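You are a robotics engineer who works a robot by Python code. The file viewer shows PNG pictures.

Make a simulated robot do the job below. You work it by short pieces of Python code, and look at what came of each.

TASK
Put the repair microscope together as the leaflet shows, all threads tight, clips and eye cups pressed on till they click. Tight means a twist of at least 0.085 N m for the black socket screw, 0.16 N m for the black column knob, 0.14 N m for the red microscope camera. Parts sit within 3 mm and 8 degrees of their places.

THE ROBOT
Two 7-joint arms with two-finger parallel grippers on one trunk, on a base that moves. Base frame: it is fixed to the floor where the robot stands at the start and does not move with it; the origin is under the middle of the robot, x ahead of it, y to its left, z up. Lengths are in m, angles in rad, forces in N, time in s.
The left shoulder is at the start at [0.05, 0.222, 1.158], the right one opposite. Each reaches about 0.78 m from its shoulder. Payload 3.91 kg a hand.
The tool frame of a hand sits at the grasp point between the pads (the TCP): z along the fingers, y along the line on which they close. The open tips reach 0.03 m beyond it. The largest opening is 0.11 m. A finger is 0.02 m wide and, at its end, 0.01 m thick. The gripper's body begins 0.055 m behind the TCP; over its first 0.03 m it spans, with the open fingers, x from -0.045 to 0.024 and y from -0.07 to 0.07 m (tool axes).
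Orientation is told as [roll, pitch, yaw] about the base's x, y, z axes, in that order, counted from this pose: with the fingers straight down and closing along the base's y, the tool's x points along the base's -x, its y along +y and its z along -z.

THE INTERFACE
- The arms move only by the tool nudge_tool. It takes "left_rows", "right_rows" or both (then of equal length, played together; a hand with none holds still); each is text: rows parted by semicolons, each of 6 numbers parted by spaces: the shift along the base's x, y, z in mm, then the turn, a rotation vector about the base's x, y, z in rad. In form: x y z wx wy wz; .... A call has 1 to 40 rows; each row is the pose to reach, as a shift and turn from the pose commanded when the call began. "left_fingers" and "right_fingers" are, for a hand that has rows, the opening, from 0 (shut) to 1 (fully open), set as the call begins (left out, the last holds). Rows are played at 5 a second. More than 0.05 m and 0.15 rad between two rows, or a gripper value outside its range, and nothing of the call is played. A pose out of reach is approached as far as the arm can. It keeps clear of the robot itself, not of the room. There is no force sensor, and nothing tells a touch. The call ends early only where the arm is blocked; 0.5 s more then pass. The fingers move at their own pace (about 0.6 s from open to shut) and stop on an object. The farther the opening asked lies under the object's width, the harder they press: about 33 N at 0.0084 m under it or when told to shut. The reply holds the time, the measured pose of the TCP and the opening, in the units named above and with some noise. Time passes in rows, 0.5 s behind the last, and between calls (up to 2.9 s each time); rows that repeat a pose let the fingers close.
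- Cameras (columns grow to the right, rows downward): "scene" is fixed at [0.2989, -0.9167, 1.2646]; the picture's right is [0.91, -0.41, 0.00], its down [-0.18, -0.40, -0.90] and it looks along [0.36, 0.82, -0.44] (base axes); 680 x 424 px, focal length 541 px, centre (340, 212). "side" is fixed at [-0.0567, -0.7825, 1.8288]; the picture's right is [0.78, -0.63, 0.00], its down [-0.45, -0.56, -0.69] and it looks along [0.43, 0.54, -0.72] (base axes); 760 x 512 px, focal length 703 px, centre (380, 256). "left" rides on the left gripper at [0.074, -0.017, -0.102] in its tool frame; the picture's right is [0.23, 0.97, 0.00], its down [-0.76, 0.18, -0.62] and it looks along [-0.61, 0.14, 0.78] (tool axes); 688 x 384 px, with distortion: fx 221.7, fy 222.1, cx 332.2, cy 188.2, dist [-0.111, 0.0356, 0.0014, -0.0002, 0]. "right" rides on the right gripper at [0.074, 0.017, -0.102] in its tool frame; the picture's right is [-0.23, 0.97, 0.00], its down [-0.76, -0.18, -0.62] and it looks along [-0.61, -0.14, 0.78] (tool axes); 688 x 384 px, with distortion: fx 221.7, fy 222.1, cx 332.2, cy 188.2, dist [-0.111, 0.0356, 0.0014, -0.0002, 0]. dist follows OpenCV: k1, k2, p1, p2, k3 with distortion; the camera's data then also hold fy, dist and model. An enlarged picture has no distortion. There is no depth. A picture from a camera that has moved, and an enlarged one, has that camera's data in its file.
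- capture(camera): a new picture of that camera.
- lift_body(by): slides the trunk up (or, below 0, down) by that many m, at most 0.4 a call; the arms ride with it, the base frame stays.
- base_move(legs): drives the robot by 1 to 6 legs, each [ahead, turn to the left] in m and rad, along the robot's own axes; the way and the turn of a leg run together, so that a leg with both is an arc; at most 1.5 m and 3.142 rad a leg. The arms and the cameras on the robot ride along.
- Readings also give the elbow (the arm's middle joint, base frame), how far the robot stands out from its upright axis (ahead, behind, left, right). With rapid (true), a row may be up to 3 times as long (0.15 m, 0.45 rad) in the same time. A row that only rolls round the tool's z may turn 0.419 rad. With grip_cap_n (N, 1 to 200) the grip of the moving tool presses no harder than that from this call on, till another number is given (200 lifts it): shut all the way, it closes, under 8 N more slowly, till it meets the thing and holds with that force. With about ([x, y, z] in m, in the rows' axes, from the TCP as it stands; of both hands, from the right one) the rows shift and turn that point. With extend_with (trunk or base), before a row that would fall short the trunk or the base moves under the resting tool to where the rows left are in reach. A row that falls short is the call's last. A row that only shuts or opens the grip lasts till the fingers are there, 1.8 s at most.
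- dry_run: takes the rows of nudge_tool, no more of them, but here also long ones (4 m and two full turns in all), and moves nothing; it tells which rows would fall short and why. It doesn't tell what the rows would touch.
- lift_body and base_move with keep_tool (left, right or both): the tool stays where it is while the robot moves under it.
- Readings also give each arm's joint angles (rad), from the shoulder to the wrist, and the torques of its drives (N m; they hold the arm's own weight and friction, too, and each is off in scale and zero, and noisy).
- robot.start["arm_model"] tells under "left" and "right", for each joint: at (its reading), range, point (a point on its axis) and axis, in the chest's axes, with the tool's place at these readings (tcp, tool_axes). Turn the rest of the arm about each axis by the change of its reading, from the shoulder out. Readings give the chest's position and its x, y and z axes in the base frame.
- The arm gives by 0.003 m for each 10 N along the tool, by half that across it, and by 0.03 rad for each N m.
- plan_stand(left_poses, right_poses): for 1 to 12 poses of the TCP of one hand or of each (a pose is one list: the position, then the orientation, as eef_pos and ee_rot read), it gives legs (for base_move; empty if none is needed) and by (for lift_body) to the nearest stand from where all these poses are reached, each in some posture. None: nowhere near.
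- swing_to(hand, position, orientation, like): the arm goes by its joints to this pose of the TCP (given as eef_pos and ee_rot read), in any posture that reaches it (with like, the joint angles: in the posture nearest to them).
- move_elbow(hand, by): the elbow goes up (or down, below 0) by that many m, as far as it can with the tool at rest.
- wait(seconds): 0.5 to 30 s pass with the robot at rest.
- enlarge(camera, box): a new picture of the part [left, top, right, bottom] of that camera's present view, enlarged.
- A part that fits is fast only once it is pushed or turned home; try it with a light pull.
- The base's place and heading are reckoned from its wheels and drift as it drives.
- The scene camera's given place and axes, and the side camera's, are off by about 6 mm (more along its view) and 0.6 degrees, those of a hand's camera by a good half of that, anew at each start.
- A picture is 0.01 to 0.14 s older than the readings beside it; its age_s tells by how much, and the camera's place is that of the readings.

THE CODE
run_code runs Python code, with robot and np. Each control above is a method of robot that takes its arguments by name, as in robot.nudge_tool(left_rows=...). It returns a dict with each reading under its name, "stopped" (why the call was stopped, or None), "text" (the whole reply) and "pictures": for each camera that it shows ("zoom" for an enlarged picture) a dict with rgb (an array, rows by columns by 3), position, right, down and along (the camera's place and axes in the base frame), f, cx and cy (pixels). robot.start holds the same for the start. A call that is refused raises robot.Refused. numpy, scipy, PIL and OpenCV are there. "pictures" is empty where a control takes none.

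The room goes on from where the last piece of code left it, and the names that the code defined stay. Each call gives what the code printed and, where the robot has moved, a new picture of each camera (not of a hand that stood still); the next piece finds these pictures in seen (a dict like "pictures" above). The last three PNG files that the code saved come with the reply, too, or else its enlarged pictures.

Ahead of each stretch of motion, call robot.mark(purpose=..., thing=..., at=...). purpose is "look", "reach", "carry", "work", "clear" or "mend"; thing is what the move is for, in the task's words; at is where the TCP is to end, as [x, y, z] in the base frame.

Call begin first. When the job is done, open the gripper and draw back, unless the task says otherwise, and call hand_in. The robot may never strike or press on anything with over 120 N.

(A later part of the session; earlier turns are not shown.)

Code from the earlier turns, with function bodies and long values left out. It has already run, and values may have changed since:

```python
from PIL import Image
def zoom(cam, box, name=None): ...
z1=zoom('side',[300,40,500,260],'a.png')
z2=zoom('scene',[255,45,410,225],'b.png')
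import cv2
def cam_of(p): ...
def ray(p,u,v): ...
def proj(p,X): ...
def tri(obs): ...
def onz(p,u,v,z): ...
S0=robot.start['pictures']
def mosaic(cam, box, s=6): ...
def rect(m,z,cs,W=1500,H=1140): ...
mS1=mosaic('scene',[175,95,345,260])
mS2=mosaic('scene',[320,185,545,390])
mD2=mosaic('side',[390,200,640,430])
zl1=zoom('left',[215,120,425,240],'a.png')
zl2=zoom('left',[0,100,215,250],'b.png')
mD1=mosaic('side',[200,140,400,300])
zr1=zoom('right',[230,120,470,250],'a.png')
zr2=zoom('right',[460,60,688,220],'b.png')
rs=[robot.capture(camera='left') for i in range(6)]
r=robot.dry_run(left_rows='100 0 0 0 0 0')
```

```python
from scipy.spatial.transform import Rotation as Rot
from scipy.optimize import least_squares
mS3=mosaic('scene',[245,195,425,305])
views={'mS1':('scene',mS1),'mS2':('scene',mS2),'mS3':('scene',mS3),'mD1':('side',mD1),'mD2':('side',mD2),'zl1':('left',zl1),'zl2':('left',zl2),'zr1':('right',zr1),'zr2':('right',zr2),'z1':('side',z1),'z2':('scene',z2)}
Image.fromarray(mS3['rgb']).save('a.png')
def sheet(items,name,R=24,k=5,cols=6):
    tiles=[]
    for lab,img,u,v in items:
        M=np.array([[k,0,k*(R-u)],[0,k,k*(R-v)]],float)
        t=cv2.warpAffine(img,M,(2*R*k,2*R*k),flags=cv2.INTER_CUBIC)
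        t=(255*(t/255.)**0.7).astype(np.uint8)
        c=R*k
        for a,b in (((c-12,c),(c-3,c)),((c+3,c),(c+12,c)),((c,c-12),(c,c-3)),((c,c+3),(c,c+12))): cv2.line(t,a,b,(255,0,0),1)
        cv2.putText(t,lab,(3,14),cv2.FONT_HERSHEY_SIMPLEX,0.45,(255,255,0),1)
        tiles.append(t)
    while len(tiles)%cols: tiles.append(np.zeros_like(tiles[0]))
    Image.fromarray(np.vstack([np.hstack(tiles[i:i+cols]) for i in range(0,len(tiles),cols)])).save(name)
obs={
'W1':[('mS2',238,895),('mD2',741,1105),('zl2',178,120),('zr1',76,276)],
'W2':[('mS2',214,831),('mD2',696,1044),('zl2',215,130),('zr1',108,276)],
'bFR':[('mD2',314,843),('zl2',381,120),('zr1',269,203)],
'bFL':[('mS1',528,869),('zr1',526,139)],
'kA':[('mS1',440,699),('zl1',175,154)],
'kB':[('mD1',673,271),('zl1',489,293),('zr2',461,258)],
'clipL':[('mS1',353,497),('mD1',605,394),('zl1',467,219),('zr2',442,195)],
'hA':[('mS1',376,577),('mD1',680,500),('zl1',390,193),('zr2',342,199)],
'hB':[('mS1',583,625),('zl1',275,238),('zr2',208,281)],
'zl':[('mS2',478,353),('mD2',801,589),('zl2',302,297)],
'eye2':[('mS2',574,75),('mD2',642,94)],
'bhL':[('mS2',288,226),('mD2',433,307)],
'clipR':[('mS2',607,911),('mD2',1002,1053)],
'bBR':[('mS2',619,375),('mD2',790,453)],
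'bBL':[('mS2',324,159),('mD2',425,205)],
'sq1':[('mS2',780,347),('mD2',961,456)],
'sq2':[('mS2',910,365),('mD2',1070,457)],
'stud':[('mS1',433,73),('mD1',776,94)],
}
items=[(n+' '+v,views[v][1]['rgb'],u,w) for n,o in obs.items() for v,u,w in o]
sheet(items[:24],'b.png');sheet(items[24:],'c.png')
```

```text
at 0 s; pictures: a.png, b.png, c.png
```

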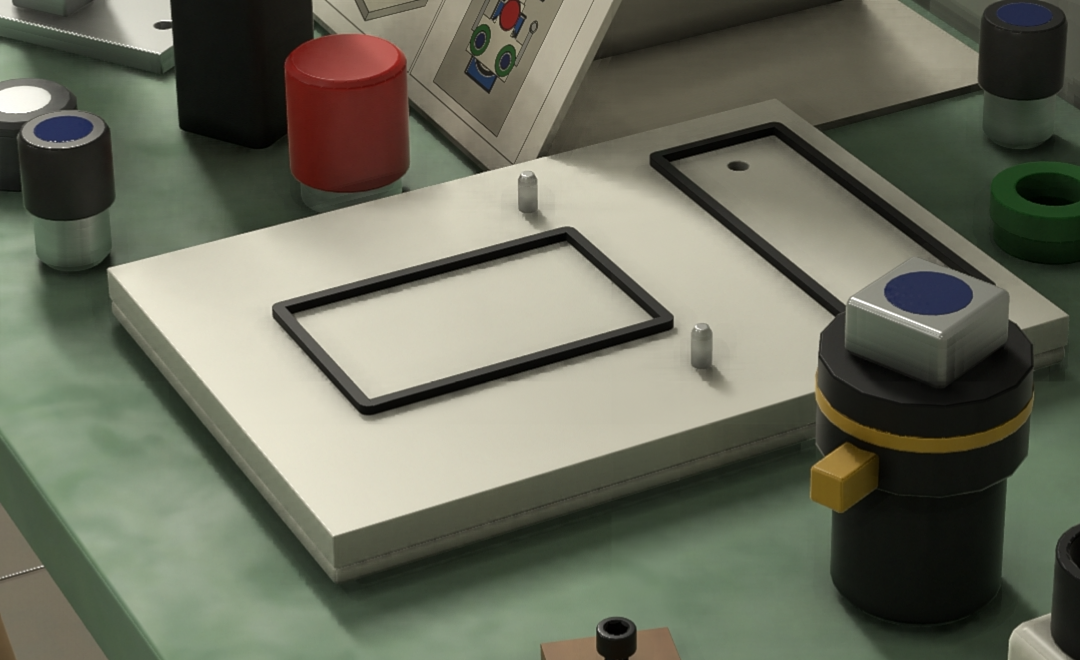

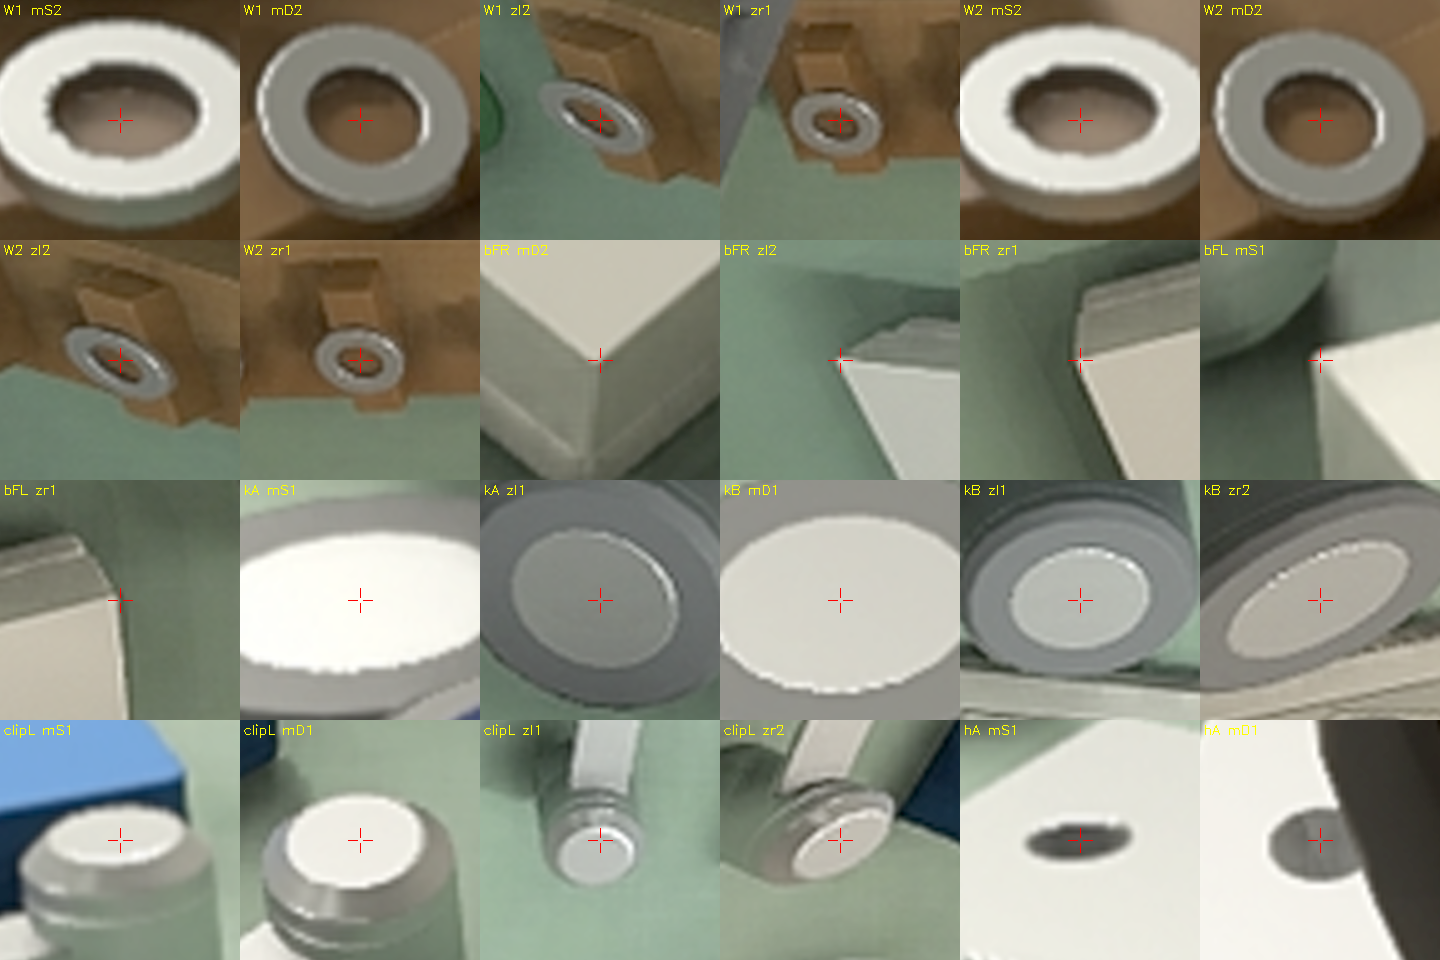

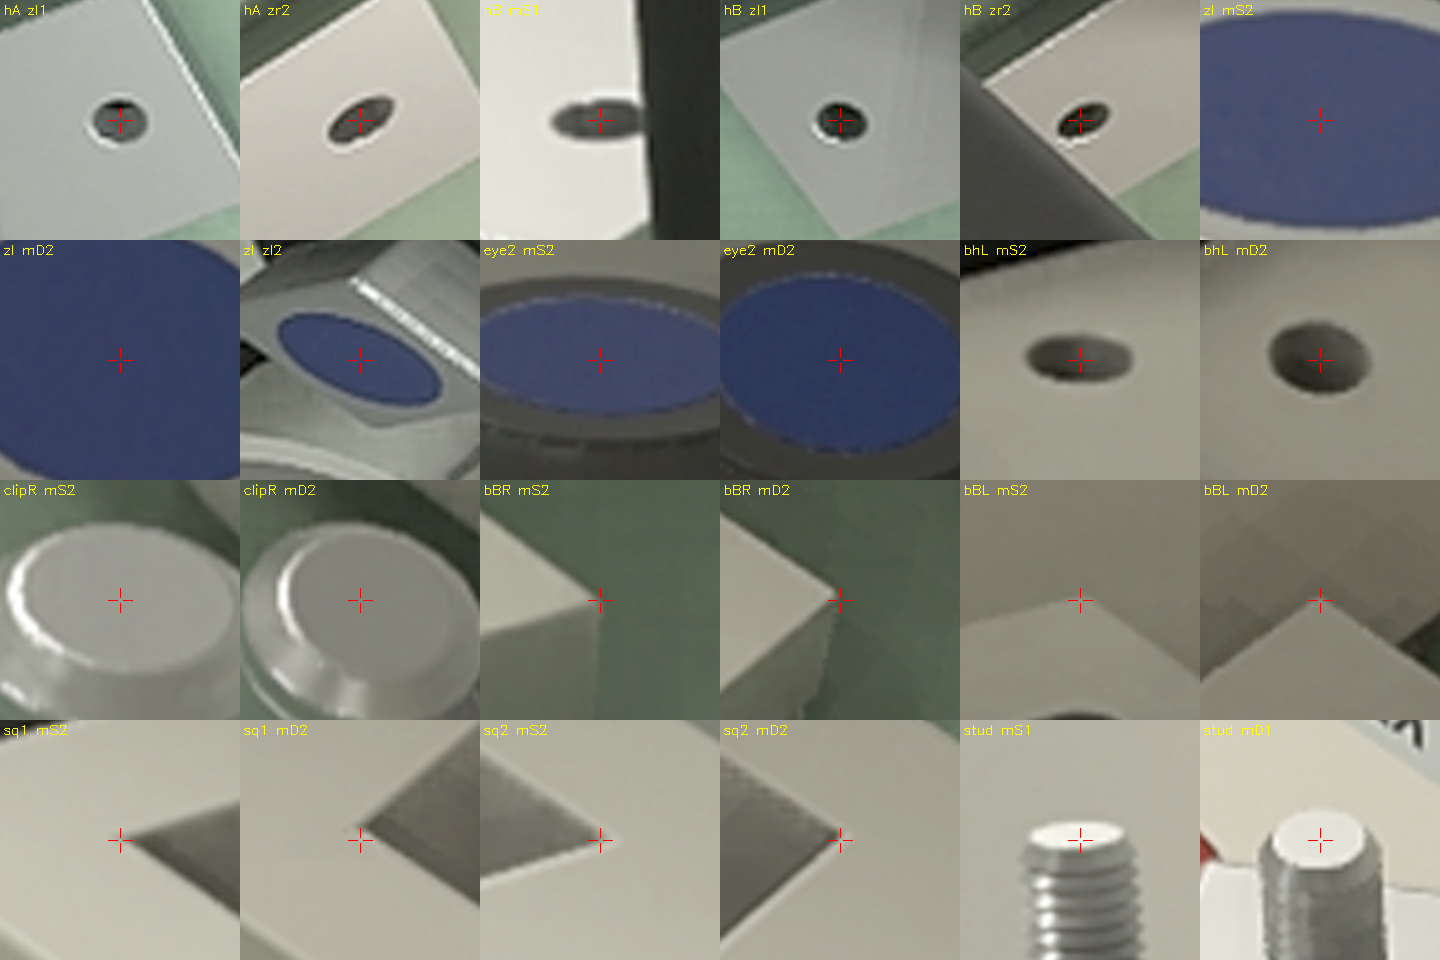

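```python
obs={
'W1':[('mS2',238.8,893),('mD2',741.6,1104.2),('zl2',177.2,119.8),('zr1',75.4,276.4)],
'W2':[('mS2',214.8,829),('mD2',696.2,1043.8),('zl2',214.8,130.8),('zr1',107.8,276.2)],
'bFR':[('mD2',314,843.5),('zl2',381,120),('zr1',268.6,203.5),('mS3',333,534)],
'bFL':[('mS1',527,869),('zr1',526,139)],
'kA':[('mS1',440,699.3),('zl1',174,153.6)],
'kB':[('mD1',673,271.8),('zl1',489,292.6),('zr2',460.6,257.8)],
'clipL':[('mS1',352,496.2),('mD1',604,394.2),('zl1',466,221.5),('zr2',441.6,196)],
'hA':[('mS1',375.8,577.3),('mD1',679.8,501),('zl1',389.6,193.4),('zr2',342.2,199)],
'hB':[('mS1',583,625),('zl1',275,238.4),('zr2',208.6,281)],
'zl':[('mS2',478,352.6),('mD2',800.5,589),('zl2',302,297)],
'eye2':[('mS2',574,74.2),('mD2',642,94.5)],
'bhL':[('mS2',287.8,225.6),('mD2',433,306.4)],
'clipR':[('mS2',607.3,910.7),('mD2',1003.5,1053)],
'bBR':[('mS2',619,375),('mD2',789.5,452.6)],
'bBL':[('mS2',324.5,158.3),('mD2',424.6,204.3)],
'sq1':[('mS2',780.3,346.6),('mD2',961,453.6)],
'sq2':[('mS2',911,364.6),('mD2',1070,455.6)],
'stud':[('mS1',432.4,72),('mD1',775.8,94)],
}
def Rc(p): return np.array([p['right'],p['down'],p['along']],float).T
def ortho(R):
    U,_,Vt=np.linalg.svd(R);return U@Vt
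CAL={c:np.zeros(6) for c in ('scene','side','left','right')}
def cc(p,cam,cal=None):
    d=(CAL if cal is None else cal)[cam]
    R=ortho(Rc(p)); R2=R@Rot.from_rotvec(d[3:]).as_matrix()
    return dict(position=np.array(p['position'])+R@d[:3],right=R2[:,0],down=R2[:,1],along=R2[:,2],f=p['f'],cx=p['cx']-0.5,cy=p['cy']-0.5,rgb=p.get('rgb'))
names=list(obs)
X0=np.array([tri([(views[v][1],u,w) for v,u,w in obs[n]])[0] for n in names])
cams=['scene','side','left','right']
def res(x):
    cal={c:x[6*i:6*i+6] for i,c in enumerate(cams)}
    X=x[24:].reshape(-1,3); r=[]
    cv={v:cc(p,c,cal) for v,(c,p) in views.items()}
    for n,P in zip(names,X):
        for v,u,w in obs[n]: r+=list((proj(cv[v],P)-[u,w])/0.6)
    for c in cams:
        k=1 if c in('scene','side') else 0.5
        r+=list(cal[c][:3]/(np.array([0.004,0.004,0.008])*k))+list(cal[c][3:]/(0.007*k))
    D=dict(zip(names,X))
    for a,b in (('W1','W2'),('bFR','bFL'),('bFR','bBR'),('bFR','bBL'),('bFR','bhL'),('kA','kB'),('clipL','clipR'),('hA','hB'),('sq1','sq2')): r.append((D[a][2]-D[b][2])/0.0002)
    return np.array(r)
s=least_squares(res,np.r_[np.zeros(24),X0.ravel()],x_scale=1e-3)
print(np.sqrt(np.mean(s.fun**2)))
cov=np.linalg.inv(s.jac.T@s.jac); sd=np.sqrt(np.diag(cov))
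for i,c in enumerate(cams): CAL[c]=s.x[6*i:6*i+6].copy(); print(c,np.round(CAL[c]*1000,1),np.round(sd[6*i:6*i+6]*1000,1))
PT=dict(zip(names,s.x[24:].reshape(-1,3)))
for i,n in enumerate(names): print(n,np.round(PT[n],4),np.round(sd[24+3*i:27+3*i]*1000,1))
print(np.round(s.fun,1))
```

```text
0.5466970881333716
scene [ -0.7  -0.    1.6  -2.7 -14.5   1.9] [2.5 2.2 4.  1.2 2.  1.6]
side [-1.6 -0.4  4.9 -2.1  1.2 -0.6] [2.7 3.  5.2 2.3 2.1 2. ]
left [ 1.9 -0.9 -1.5  3.4 -1.3  8.1] [1.7 1.6 2.5 2.7 2.4 1.8]
right [-1.8  2.   3.7 -2.7  3.  -3. ] [1.5 1.5 2.4 2.9 2.1 1.8]
W1 [ 0.5444 -0.4009  0.802 ] [2.3 2.1 2.7]
W2 [ 0.549  -0.3785  0.8021] [2.3 2.  2.7]
bFR [ 0.5133 -0.2546  0.799 ] [2.2 1.7 2.7]
bFL [ 0.4993 -0.0963  0.7988] [2.2 1.6 2.7]
kA [0.5018 0.011  0.805 ] [2.3 1.7 2.7]
kB [0.5726 0.2378 0.805 ] [2.8 2.6 2.7]
clipL [0.5184 0.2044 0.7985] [2.6 2.4 2.7]
hA [0.5132 0.1503 0.7889] [2.5 2.2 2.8]
hB [0.5693 0.0801 0.789 ] [2.6 2.  2.8]
zl [ 0.6511 -0.3108  0.867 ] [2.7 1.9 2.5]
eye2 [ 0.8034 -0.1019  0.8253] [3.4 2.  2.7]
bhL [ 0.6962 -0.1136  0.799 ] [2.9 1.8 2.7]
clipR [ 0.618  -0.4351  0.7985] [2.6 2.3 2.7]
bBR [ 0.7415 -0.235   0.799 ] [3.1 1.9 2.7]
bBL [ 0.7277 -0.0761  0.799 ] [3.1 1.9 2.7]
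sq1 [ 0.7584 -0.2864  0.8311] [3.1 2.  2.6]
sq2 [ 0.7846 -0.3087  0.8311] [3.2 2.1 2.6]
stud [0.5413 0.1152 0.9787] [2.5 2.1 2.3]
[-0.2  0.   0.1 -0.3 -0.2 -0.6  0.1  0.7  0.1  0.  -0.1  0.4  0.1 -0.1
  0.6  0.2 -0.2 -0.9 -0.2  0.2  0.3  0.1 -0.1  1.3  0.2 -1.5 -1.4 -1.2
 -0.2  0.3  0.   0.5 -0.5 -0.4 -0.4 -0.3 -0.3  0.3  0.2  0.6 -0.2  0.4
 -0.1  1.   0.5  0.  -0.6 -0.6  0.9  0.3  0.5 -0.1  0.2  0.1  0.3  0.2
  0.4 -0.8  0.1  0.2 -0.3  0.   0.3 -0.   0.2  0.1  0.2 -0.1 -0.2  0.2
  0.1 -0.  -0.1  0.1  0.4 -0.7 -0.4  0.8 -0.6  0.7  0.6 -0.7  0.4 -0.2
 -0.4  0.3 -0.1  0.1  0.1 -0.1  0.  -0.1 -0.   0.1  0.1 -0.  -0.   0.1
 -0.2 -0.   0.2 -0.4 -2.1  0.3 -0.4 -0.1  0.6 -0.3  0.2 -0.1  0.9 -0.5
 -0.4  1.  -0.4  2.3 -0.9  1.   0.9 -0.8  0.9 -0.9 -0.4  0.9 -0.1 -0.1
 -0.   0.1  0.2 -0.4  0. ]
at 0 s; pictures: none, as the robot has not moved
```

```python
np.set_printoptions(precision=4,suppress=True,linewidth=160)
def V(n): c,p=views[n]; return cc(p,c)
def T(*o):
    X,e=tri([(V(v),u,w) for v,u,w in o]); return X,e
def Z(v,u,w,z): return onz(V(v),u,w,z)
def pr(n,*o):
    X,e=T(*o); print(n,X,e); return X
pr('pinL top',('mS3',528,173),('mD2',279,375))
pr('pinR top',('mS3',701,326),('mD2',519,548))
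print('pin bottoms',Z('mS3',528,209,0.799),Z('mS3',702,364,0.799))
pr('matframe BL',('mS3',569,226),('mD2',330,424))
pr('matframe BR',('mS3',673,316),('mD2',473,526))
pr('matframe FR',('mS3',366,407),('mD2',268,688))
pr('matframe FL',('mS3',272,306),('mD2',125,578))
pr('colframe FL',('mS3',650,155),('mD2',356,312))
pr('colframe BL',('mS3',778,122),('mD2',447,244))
print('colframe BR,FR',Z('mD2',721,431,0.802),Z('mD2',631,504,0.802),'holeR',Z('mD2',639,449,0.799))
pr('base FR bottom',('mS3',336,582),('mD2',311,869))
pr('screw1',('mS2',190,752),('mD2',648,972))
pr('screw2',('mS2',166,688),('mD2',599,908))
pr('block a',('mS2',91,703),('mD2',523,920))
pr('block b',('mS2',218,687),('mD2',614,880))
pr('block c',('mS2',322,949),('mD2',808,1131))
pr('block d',('mS2',181,970),('mD2',714,1174))
pr('block d bot',('mS2',182,1014),('mD2',711,1197))
pr('cup1',('mS2',420,1060),('mD2',927,1220))
pr('cup2',('mS2',601,249),('mD2',711,286))
pr('tube1',('mS2',671,611),('mD2',1017,815))
pr('tube2',('mS2',848,760),('mD2',1194,941))
pr('camport',('mS2',910,676),('mD2',1182,819))
pr('ring',('mS2',1150,620),('mD2',1311,691))
pr('armpin near',('mS2',769,517),('mD2',984,618))
pr('colknob',('mS2',747,322),('mD2',885,374))
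pr('redcam',('mS3',346,59),('mD2',75,277))
pr('clipR tip',('mS2',745,1065),('mD2',1138,1168))
pr('clipL tip',('mS1',230,542),('mD1',508,475))
pr('mat c1',('mS1',133,526),('mD1',388,468))
pr('mat c2',('mS1',329,437),('mD1',500,281))
pr('mat c3',('mS1',366,483),('mD1',588,356))
pr('key end',('mS1',172,624),('mD1',508,600),('zl1',420,94))
pr('key short',('mS1',345,706),('zl1',268,124))
pr('key corner',('mS1',250,722),('zl1',270,79))
pr('sleeve c',('mS1',722,399),('mD1',1124,386))
print('eye1',Z('mS1',485,728,0.8253))
pr('yellow',('mS2',376,551),('mD2',740,762))
pr('leaf TL',('z1',255,19),('z2',279,14));pr('leaf TR',('z1',587,207),('z2',501,93));pr('leaf BR',('z1',452,506),('z2',332,417))
print('table',Z('mD1',223,410,0.781),Z('mD2',1499,672,0.781),Z('mD2',690,145,0.781),Z('mD2',680,1379,0.781),Z('mD2',1090,1379,0.781))
```

```text
pinL top [ 0.6265 -0.1123  0.8107] [[0.1, -0.0], [-0.1, 0.1]]
pinR top [ 0.6353 -0.2157  0.8107] [[0.6, -0.5], [-0.5, 0.5]]
pin bottoms [ 0.6259 -0.1133  0.799 ] [ 0.635  -0.2168  0.799 ]
matframe BL [ 0.6307 -0.1334  0.802 ] [[-0.1, 0.1], [0.1, -0.1]]
matframe BR [ 0.6361 -0.1952  0.8026] [[-0.2, 0.1], [0.1, -0.1]]
matframe FR [ 0.5414 -0.2024  0.8005] [[0.3, -0.2], [-0.2, 0.3]]
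matframe FL [ 0.5354 -0.1411  0.8013] [[0.5, -0.4], [-0.4, 0.5]]
colframe FL [ 0.6719 -0.1013  0.802 ] [[0.1, -0.1], [-0.1, 0.1]]
colframe BL [ 0.7183 -0.0969  0.8018] [[-0.1, 0.1], [0.1, -0.1]]
colframe BR,FR [ 0.7284 -0.216   0.802 ] [ 0.6827 -0.22    0.802 ] holeR [ 0.704  -0.2031  0.799 ]
base FR bottom [ 0.514  -0.2537  0.784 ] [[0.8, -0.7], [-0.5, 0.7]]
screw1 [ 0.5544 -0.3533  0.8048] [[0.5, -0.4], [-0.3, 0.4]]
screw2 [ 0.5594 -0.3281  0.805 ] [[0.3, -0.3], [-0.2, 0.3]]
block a [ 0.5463 -0.3117  0.7932] [[-1.1, 1.0], [0.8, -1.0]]
block b [ 0.5774 -0.3185  0.7936] [[-0.5, 0.4], [0.3, -0.4]]
block c [ 0.5576 -0.416   0.7935] [[0.0, -0.0], [-0.0, 0.0]]
block d [ 0.5269 -0.4087  0.7924] [[-0.2, 0.2], [0.2, -0.2]]
block d bot [ 0.527  -0.4094  0.7809] [[0.4, -0.4], [-0.3, 0.4]]
cup1 [ 0.5597 -0.4582  0.7964] [[2.0, -1.8], [-1.3, 1.6]]
cup2 [ 0.7773 -0.1652  0.798 ] [[-0.3, 0.2], [0.3, -0.2]]
tube1 [ 0.6537 -0.398   0.8444] [[-0.3, 0.2], [0.2, -0.2]]
tube2 [ 0.6603 -0.4582  0.8421] [[0.1, -0.1], [-0.1, 0.1]]
camport [ 0.7021 -0.4233  0.8287] [[-1.7, 1.1], [1.2, -1.0]]
ring [ 0.7821 -0.4112  0.8143] [[-1.4, 0.8], [1.1, -0.7]]
armpin near [ 0.7311 -0.3258  0.8072] [[-0.1, 0.0], [0.0, -0.0]]
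colknob [ 0.7843 -0.2351  0.8071] [[2.2, -1.4], [-1.8, 1.4]]
redcam [ 0.5921 -0.0482  0.8276] [[0.3, -0.3], [-0.3, 0.3]]
clipR tip [ 0.623  -0.4828  0.7917] [[-0.5, 0.4], [0.3, -0.3]]
clipL tip [0.4711 0.1968 0.7919] [[0.8, -0.7], [-0.6, 0.8]]
mat c1 [0.4409 0.2278 0.791 ] [[-0.5, 0.4], [0.4, -0.5]]
mat c2 [0.5283 0.2884 0.7903] [[0.1, -0.1], [-0.1, 0.1]]
mat c3 [0.5295 0.2318 0.7917] [[-0.1, 0.1], [0.1, -0.1]]
key end [0.4402 0.1522 0.7833] [[-0.5, 0.5], [-1.3, 1.0], [-0.3, 1.3]]
key short [0.4813 0.0636 0.7831] [[0.1, -0.1], [0.0, -0.1]]
key corner [0.4491 0.0612 0.7847] [[-0.3, 0.2], [-0.0, 0.2]]
sleeve c [0.6015 0.0117 0.8915] [[0.6, -0.5], [-0.5, 0.5]]
eye1 [ 0.5002 -0.0544  0.8253]
yellow [ 0.6159 -0.3269  0.8282] [[0.3, -0.3], [-0.2, 0.3]]
leaf TL [0.7464 0.3297 1.0365] [[0.0, -0.0], [-0.0, 0.0]]
leaf TR [ 0.7788 -0.0697  1.0379] [[0.2, -0.1], [-0.2, 0.1]]
leaf BR [ 0.6285 -0.0926  0.8056] [[-1.4, 1.5], [1.7, -1.4]]
table [0.4152 0.3013 0.781 ] [ 0.862  -0.4316  0.781 ] [ 0.8361 -0.1012  0.781 ] [ 0.4782 -0.4448  0.781 ] [ 0.5666 -0.5159  0.781 ]
at 0 s; pictures: none, as the robot has not moved
```

```python
mS4=mosaic('scene',[90,20,250,220]); views['mS4']=('scene',mS4)
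mD3=mosaic('side',[140,30,370,300]); views['mD3']=('side',mD3)
def Rtool(rpy):
    return Rot.from_euler('xyz',rpy).as_matrix()@np.diag([-1.,1,-1])
def draw_box(img,cam,p,R,lo,hi,col=(255,0,0)):
    c=np.array([[x,y,z] for x in (lo[0],hi[0]) for y in (lo[1],hi[1]) for z in (lo[2],hi[2])])
    uv=proj(cam,c@R.T+p)
    for i in range(8):
        for j in range(i):
            if bin(i^j).count('1')==1: cv2.line(img,tuple(np.round(uv[i]).astype(int)),tuple(np.round(uv[j]).astype(int)),col,1,cv2.LINE_AA)
def bright(im,g=0.6): return (255*(im/255.)**g).astype(np.uint8)
st=robot.start
for v,nm in (('mS4','a.png'),('mD3','b.png')):
    im=bright(views[v][1]['rgb']).copy()
    for h in ('left','right'):
        p=np.array(st[h+'_eef_pos']);R=Rtool(st[h+'_ee_rot'])
        draw_box(im,V(v),p,R,[-.045,-.07,-.085],[.024,.07,-.055])
        draw_box(im,V(v),p,R,[-.01,.055,-.0],[.01,.065,.03],(0,255,0))
        draw_box(im,V(v),p,R,[-.01,-.065,-.0],[.01,-.055,.03],(0,255,0))
    Image.fromarray(im).save(nm)
```

```text
at 0 s; pictures: a.png, b.png
```

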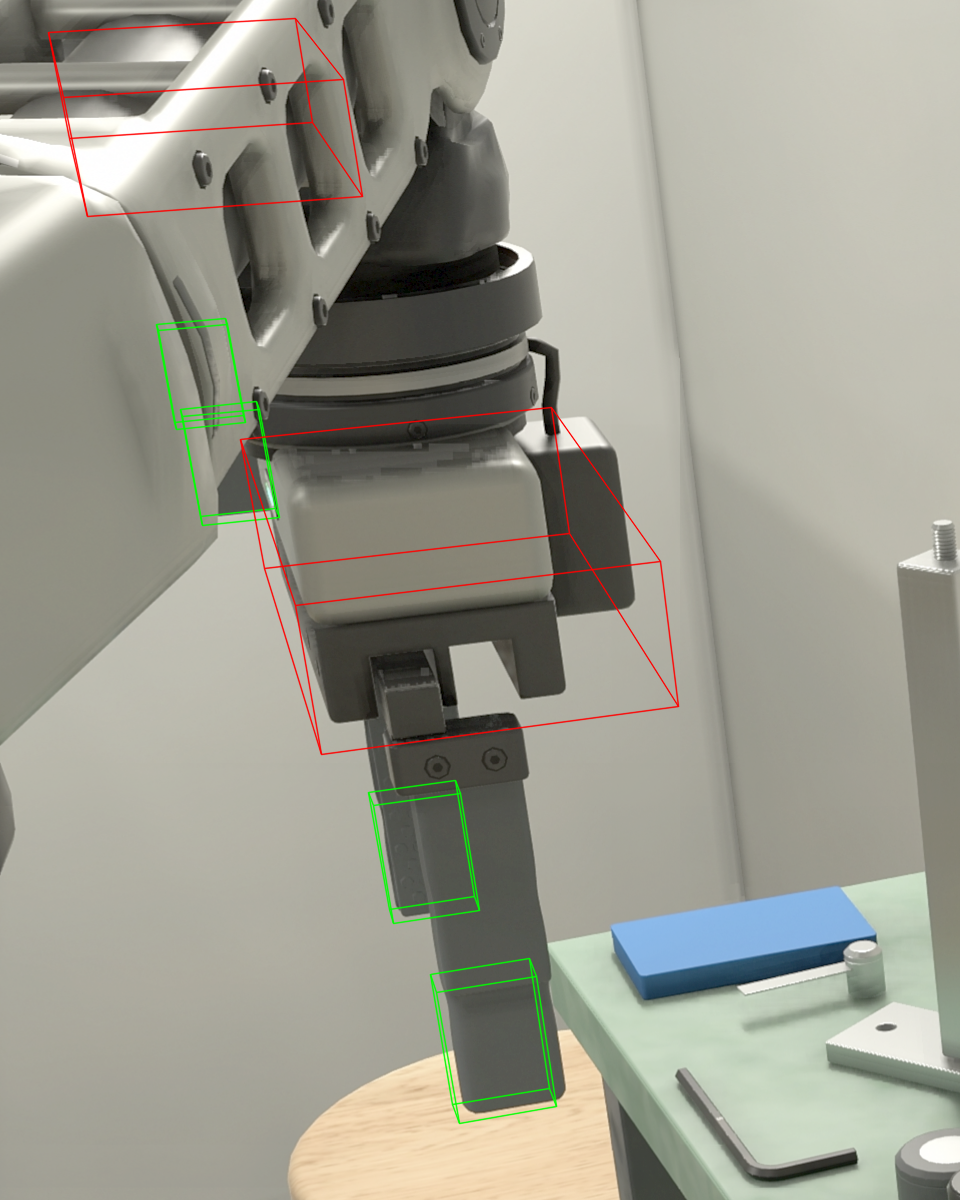

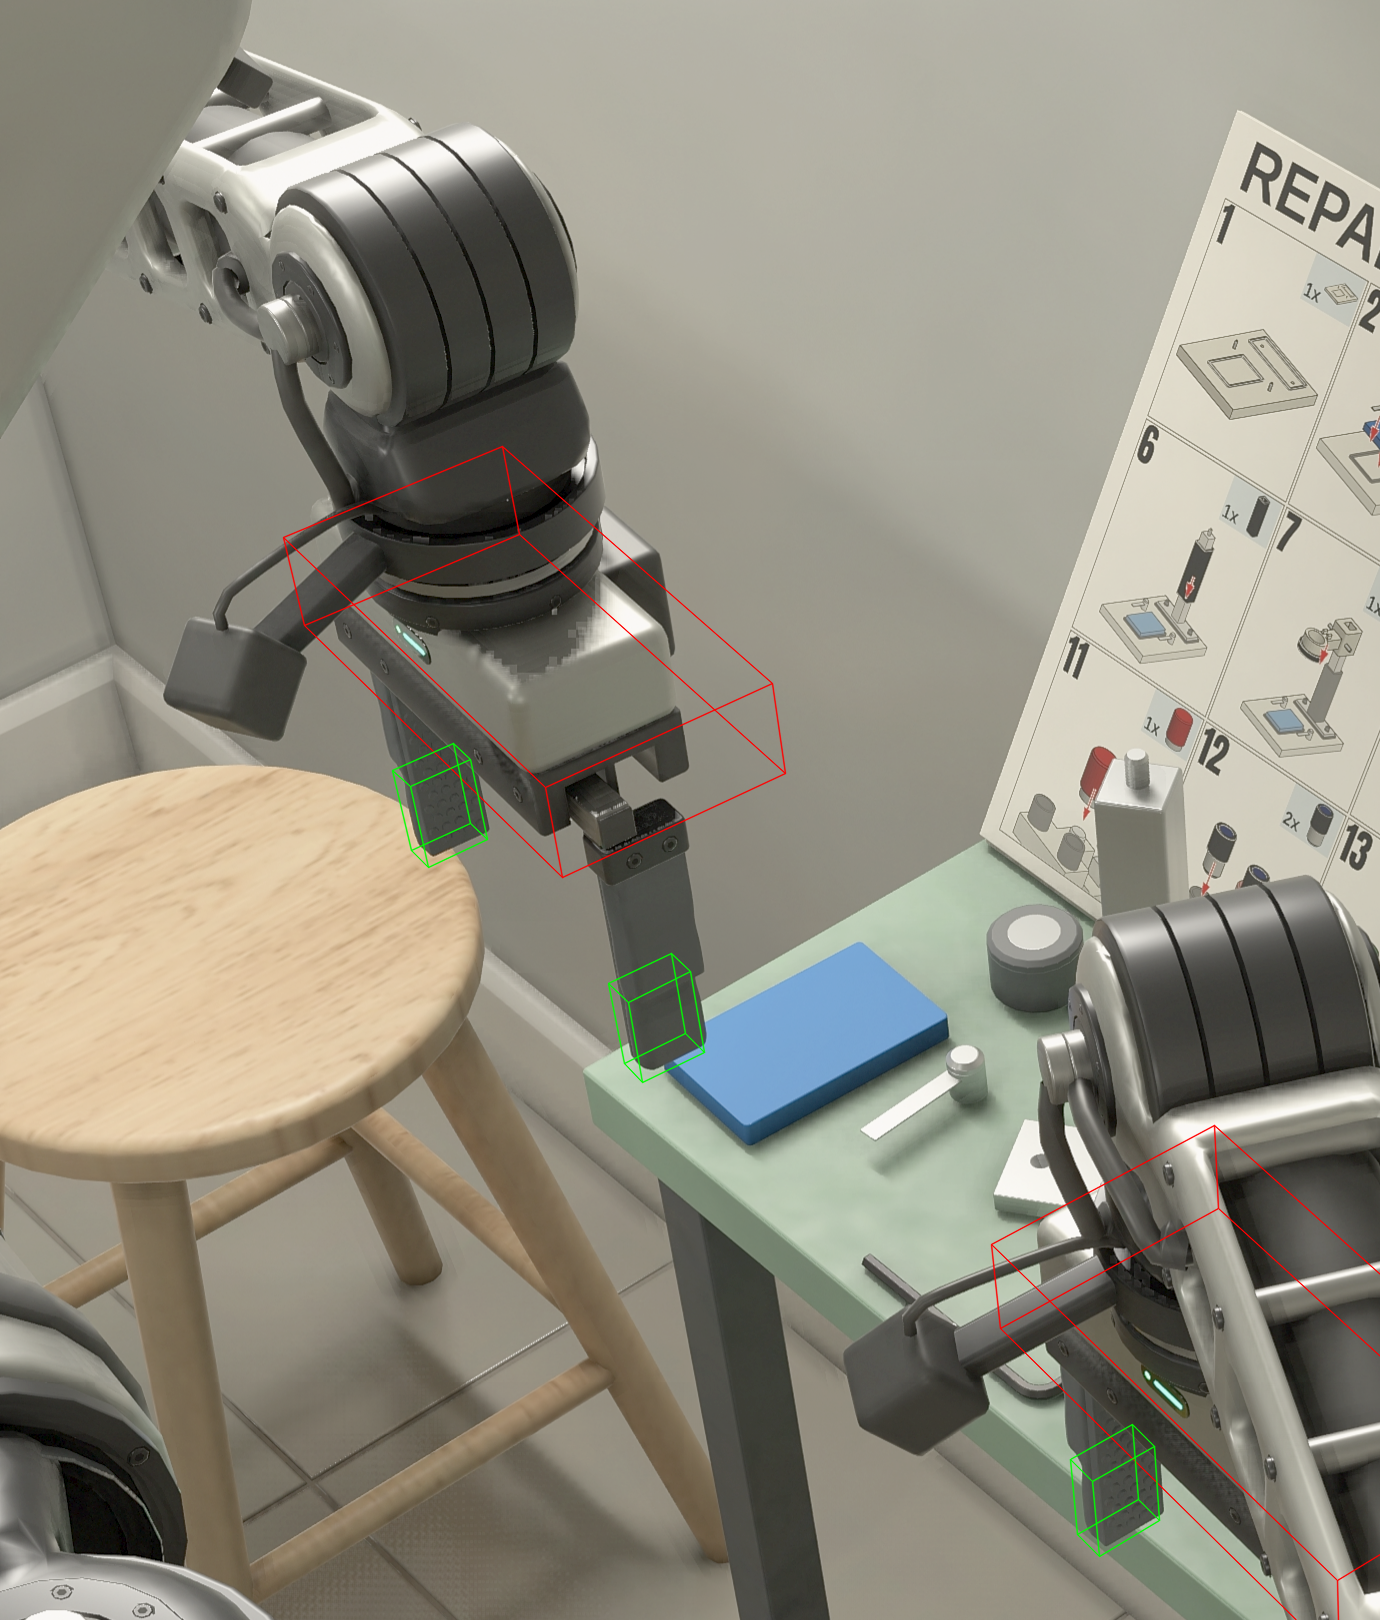

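```python
r=robot.plan_stand(right_poses=[[0.784,-0.235,0.835,0,0,0],[0.80,-0.11,0.84,0,0,0],[0.70,-0.158,1.02,0,0,0],[0.62,-0.435,0.82,0,0,0],[0.77,-0.35,0.83,0,0,1.57]],left_poses=[[0.485,0.26,0.812,0,0,0],[0.70,-0.158,1.12,0,0,0],[0.59,-0.168,0.83,0,0,0]])
print(r['text'])
def und(p,u,v):
    K=np.array([[p['f'],0,p['cx']],[0,p['fy'],p['cy']],[0,0,1]])
    x,y=cv2.undistortPoints(np.array([[[u,v]]],float),K,np.array(p['dist']))[0,0]
    return p['cx']+p['f']*x,p['cy']+p['f']*y
cl=cc(S0['left'],'left');cr=cc(S0['right'],'right');cs=cc(S0['scene'],'scene');cd=cc(S0['side'],'side')
print('FL foot',onz(cl,*und(S0['left'],361,76),0),onz(cr,*und(S0['right'],441,39),0))
print('FR foot',onz(cl,*und(S0['left'],205,58),0),onz(cr,*und(S0['right'],282,92),0))
print('stool',tri([(cs,172,213),(cd,171,190)]))
print('knee',tri([(cs,77,373),(cd,197,428)]))
za=zoom('side',[0,300,330,512]);zb=zoom('scene',[0,220,320,424])
Image.fromarray(bright(za['rgb'])).save('a.png');Image.fromarray(bright(zb['rgb'])).save('b.png')
zc=zoom('scene',[320,130,470,230]);Image.fromarray(bright(zc['rgb'])).save('c.png')
```

```text
legs: [[0.0, -0.244], [0.3092, 0.0], [0.0, 0.244]]
by: 0.0
FL foot [0.4352 0.2763 0.    ] [0.4404 0.2623 0.    ]
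FR foot [ 0.5082 -0.4727  0.    ] [ 0.5096 -0.4842  0.    ]
stool (array([0.4307, 0.7979, 0.4695]), [[3.4, -3.2], [-2.9, 4.4]])
knee (array([0.1297, 0.0663, 0.484 ]), [[-2.6, 2.7], [1.4, -3.0]])
at 0 s; pictures: scene, side, a.png, b.png, c.png
```

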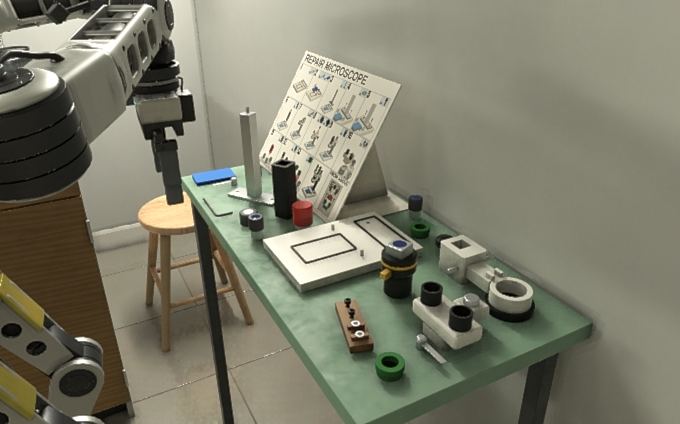

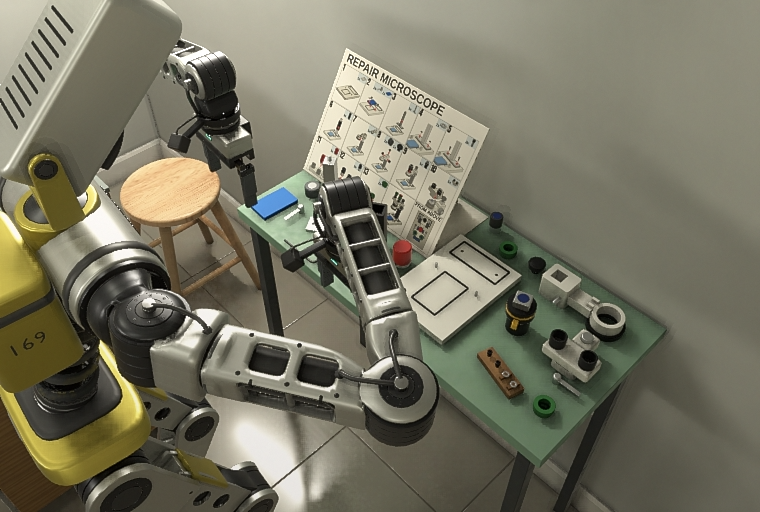

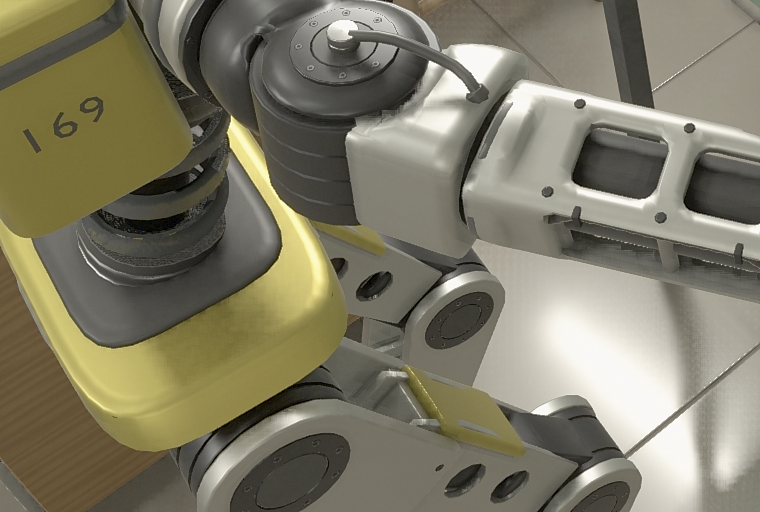

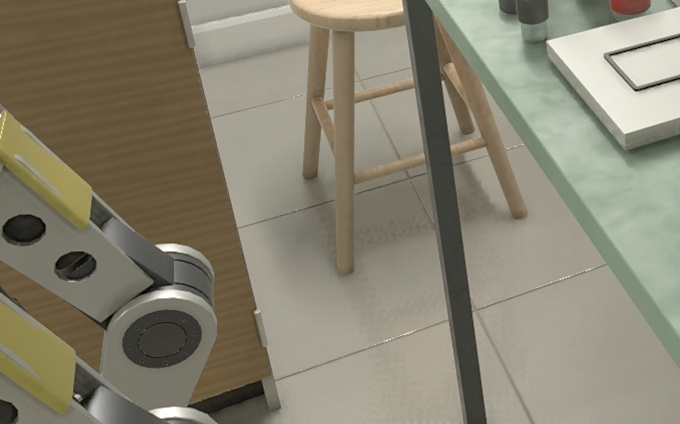

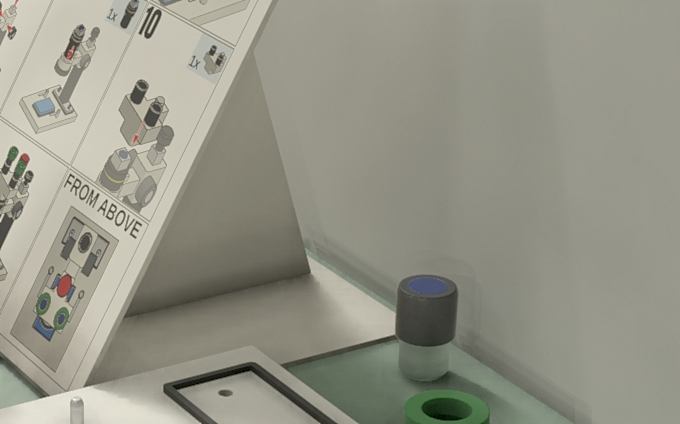

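```python
za=zoom('side',[540,380,760,512]);Image.fromarray(bright(za['rgb'])).save('a.png');views['za']=('side',za)
zb=zoom('left',[380,110,620,250]);Image.fromarray(bright(zb['rgb'])).save('b.png');views['zb']=('left',zb)
mD4=mosaic('side',[385,195,520,290]); views['mD4']=('side',mD4);Image.fromarray(bright(mD4['rgb'])).save('c.png')
```

```text
at 0 s; pictures: a.png, b.png, c.png
```

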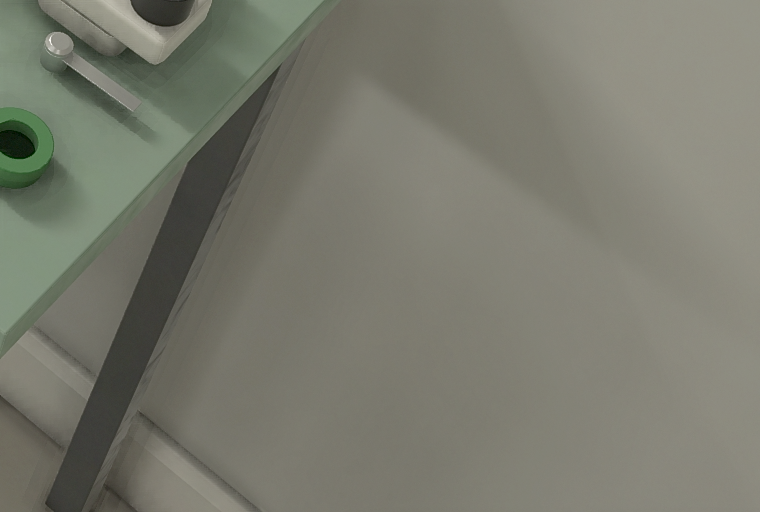

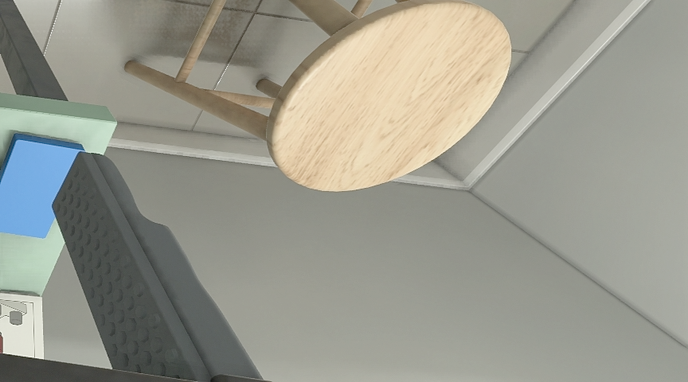

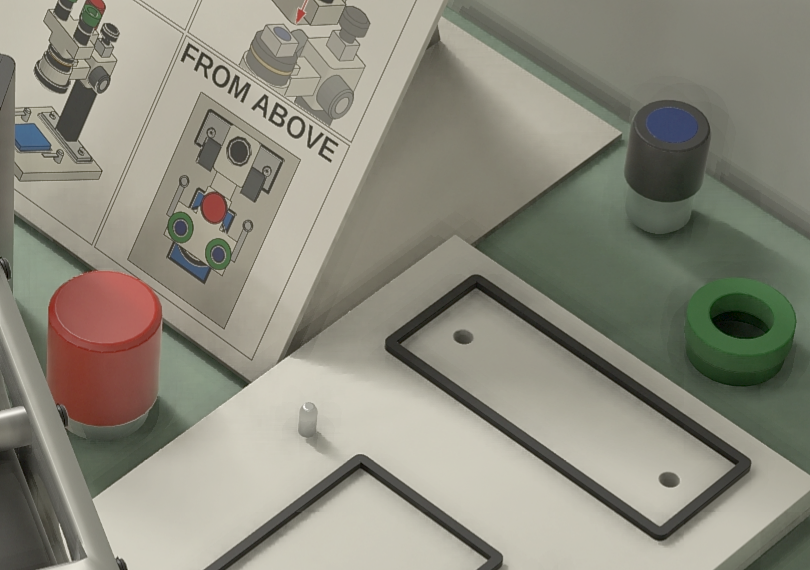

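```python
print('skirt bottom',Z('za',0,398,0),Z('za',135,511,0),Z('za',62,450,0))
for h in (0.08,0.09,0.1): print(h,'skirt top',Z('za',35,328,h),Z('za',262,511,h),Z('zb',470,191,h),Z('zb',115,148,h), Z('mD3',113,645,h))
print(T(('zb',470,191),('mD3',113,645)))
print('leaf foot corner',Z('mD4',622,135,0.784), Z('mD4',475,246,0.784), T(('mD4',622,135),('mS3',979,88)))
print('leaf frame BR',T(('mD4',252,360),('mS3',499,133)))
print('leaf right edge',T(('mD4',283,362),('mS3',520,160)),T(('mD4',248,382),('mS3',505,168)))
print('leaf TL,BL',T(('mD3',1239,111),('z2',279,14)),Z('mD3',981,838,0.785),Z('zl1',572,315,0.785))
print('table back edge',Z('mD4',809,236,0.781),Z('mD4',445,8,0.781))
# right edge of the leaflet in both views -> plane intersection
def plane_of(v,a,b):
    o,d1=ray(V(v),*a);_,d2=ray(V(v),*b);n=np.cross(d1,d2);n/=np.linalg.norm(n);return o,n
def onplane(v,u,w,o,n):
    p,d=ray(V(v),u,w);return p+d*((o-p)@n)/(d@n)
TL=np.array([0.7464,0.3297,1.0365]);TR=np.array([0.7788,-0.0697,1.0379]);BL=Z('mD3',981,838,0.785)
nL=np.cross(TR-TL,BL-TL);nL/=np.linalg.norm(nL);print(nL)
print(onplane('mD4',283,362,TL,nL),onplane('mD4',445,0,TL,nL),onplane('mS3',520,160,TL,nL),onplane('mS3',608,0,TL,nL))
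```

```text
skirt bottom [ 0.8469 -0.3649  0.    ] [ 0.8587 -0.4929  0.    ] [ 0.8524 -0.4248 -0.    ]
0.08 skirt top [ 0.8718 -0.3608  0.08  ] [ 0.8916 -0.5641  0.08  ] [0.7035 1.6157 0.08  ] [0.7817 0.7332 0.08  ] [0.7032 1.5944 0.08  ]
0.09 skirt top [ 0.8665 -0.3632  0.09  ] [ 0.8861 -0.5654  0.09  ] [0.6993 1.6015 0.09  ] [0.7768 0.7272 0.09  ] [0.6988 1.5808 0.09  ]
0.1 skirt top [ 0.8612 -0.3656  0.1   ] [ 0.8807 -0.5666  0.1   ] [0.6951 1.5873 0.1   ] [0.7718 0.7212 0.1   ] [0.6945 1.5672 0.1   ]
(array([0.5795, 1.2029, 0.3694]), [[0.1, -1.2], [1.8, -3.1]])
leaf foot corner [ 0.8211 -0.0666  0.784 ] [ 0.7408 -0.0746  0.784 ] (array([ 0.8128, -0.069 ,  0.7858]), [[-11.1, 9.9], [12.8, -9.3]])
leaf frame BR (array([ 0.6273, -0.0845,  0.8103]), [[2.6, -2.8], [-3.2, 2.5]])
leaf right edge (array([ 0.6356, -0.0879,  0.8031]), [[-4.2, 4.5], [5.2, -4.2]]) (array([ 0.63  , -0.0811,  0.7955]), [[3.6, -3.9], [-4.5, 3.5]])
leaf TL,BL (array([0.7459, 0.3286, 1.0367]), [[0.2, -0.2], [-0.1, 0.1]]) [0.601  0.3152 0.785 ] [0.6001 0.3184 0.785 ]
table back edge [ 0.8381 -0.1426  0.781 ] [0.8211 0.0256 0.781 ]
[ 0.8621  0.0682 -0.5022]
[ 0.6408 -0.0845  0.799 ] [ 0.7092 -0.0767  0.9175] [ 0.6383 -0.0768  0.7958] [ 0.6678 -0.0787  0.8461]
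at 0 s; pictures: none, as the robot has not moved
```

```python
AM=robot.start['arm_model']
def Rz(a): return Rot.from_rotvec([0,0,a]).as_matrix()
def rv(v): return Rot.from_rotvec(v).as_matrix()
def skew(a): return np.array([[0,-a[2],a[1]],[a[2],0,-a[0]],[-a[1],a[0],0]])
ARM={}
for h in AM:
    m=AM[h]; ax=np.array(m['axis']);ax/=np.linalg.norm(ax,axis=1)[:,None]
    ARM[h]=dict(at=np.array(m['at']),rng=np.array(m['range']),pt=np.array(m['point']),ax=ax,K=[skew(a) for a in ax],tcp=np.array(m['tcp']),R=ortho(np.array(m['tool_axes']).T))
def fk(h,q,chest=(0,0,1.158,0)):
    m=ARM[h];R=Rz(chest[3]);t=np.array(chest[:3],float);P=[];A=[]
    for i in range(7):
        P.append(R@m['pt'][i]+t);A.append(R@m['ax'][i])
        d=q[i]-m['at'][i];K=m['K'][i];Ri=np.eye(3)+np.sin(d)*K+(1-np.cos(d))*K@K
        t=t+R@(m['pt'][i]-Ri@m['pt'][i]);R=R@Ri
    return R@m['tcp']+t,R@m['R'],np.array(P),np.array(A)
def logR(R): return Rot.from_matrix(R).as_rotvec()
def ik(h,p,R,q0,chest,it=60,null=0.0):
    q=np.array(q0,float);rng=ARM[h]['rng'];mid=rng.mean(1);half=(rng[:,1]-rng[:,0])/2
    for k in range(it):
        p1,R1,P,A=fk(h,q,chest)
        e=np.r_[p-p1,0.3*logR(R@R1.T)]
        if np.linalg.norm(e)<2e-5 and (null==0 or k>15): break
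        J=np.vstack([np.cross(A,p1-P).T,0.3*A.T])
        Ji=J.T@np.linalg.inv(J@J.T+1e-4*np.eye(6))
        dq=Ji@e
        if null and k<it-10: dq+=(np.eye(7)-Ji@J)@(-null*((q-mid)/half)**5)
        n=np.abs(dq).max()
        if n>0.3: dq*=0.3/n
        q=np.clip(q+dq,rng[:,0]+0.01,rng[:,1]-0.01)
    p1,R1,P,A=fk(h,q,chest)
    return q,np.linalg.norm(np.r_[p-p1,0.3*logR(R@R1.T)]),P
CAMP={'left':np.array([0.074,-0.017,-0.102]),'right':np.array([0.074,0.017,-0.102])}
CAMR={'left':ortho(np.array([[0.23,0.97,0],[-0.76,0.18,-0.62],[-0.61,0.14,0.78]]).T),'right':ortho(np.array([[-0.23,0.97,0],[-0.76,-0.18,-0.62],[-0.61,-0.14,0.78]]).T)}
im=bright(mD3['rgb']).copy()
for h in ('left','right'):
    p=np.array(st[h+'_eef_pos']);R=Rtool(st[h+'_ee_rot'])
    draw_box(im,V('mD3'),p+R@CAMP[h],R@CAMR[h],[-.015,-.015,-.026],[.015,.015,0.002])
    draw_box(im,V('mD3'),p,R,[-.024,-.056,-.10],[.024,.056,-.056],(0,255,0))
    draw_box(im,V('mD3'),p,R,[-.045,-.03,-.105],[-.024,.03,-.07],(0,0,255))
    draw_box(im,V('mD3'),p,R,[-.04,-.036,-.226],[.04,.036,-.154],(255,255,0))
    print(fk(h,st[h+'_joint angles'])[0],p, (np.array(S0[h]['position'])-p)@R, R.T@ortho(Rc(S0[h])))
Image.fromarray(im[:1500]).save('a.png')
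```

```text
[0.3266 0.1005 1.0552] [0.3258 0.1002 1.054 ] [ 0.0746 -0.0165 -0.1037] [[ 0.2289 -0.7606 -0.6075]
 [ 0.9734  0.1796  0.1419]
 [ 0.0012 -0.6238  0.7815]]
[ 0.3487 -0.2024  0.9997] [ 0.3482 -0.2014  0.9996] [ 0.0724  0.0157 -0.1014] [[-0.2255 -0.7628 -0.6061]
 [ 0.9742 -0.1761 -0.141 ]
 [ 0.0008 -0.6222  0.7828]]
at 0 s; pictures: a.png
```

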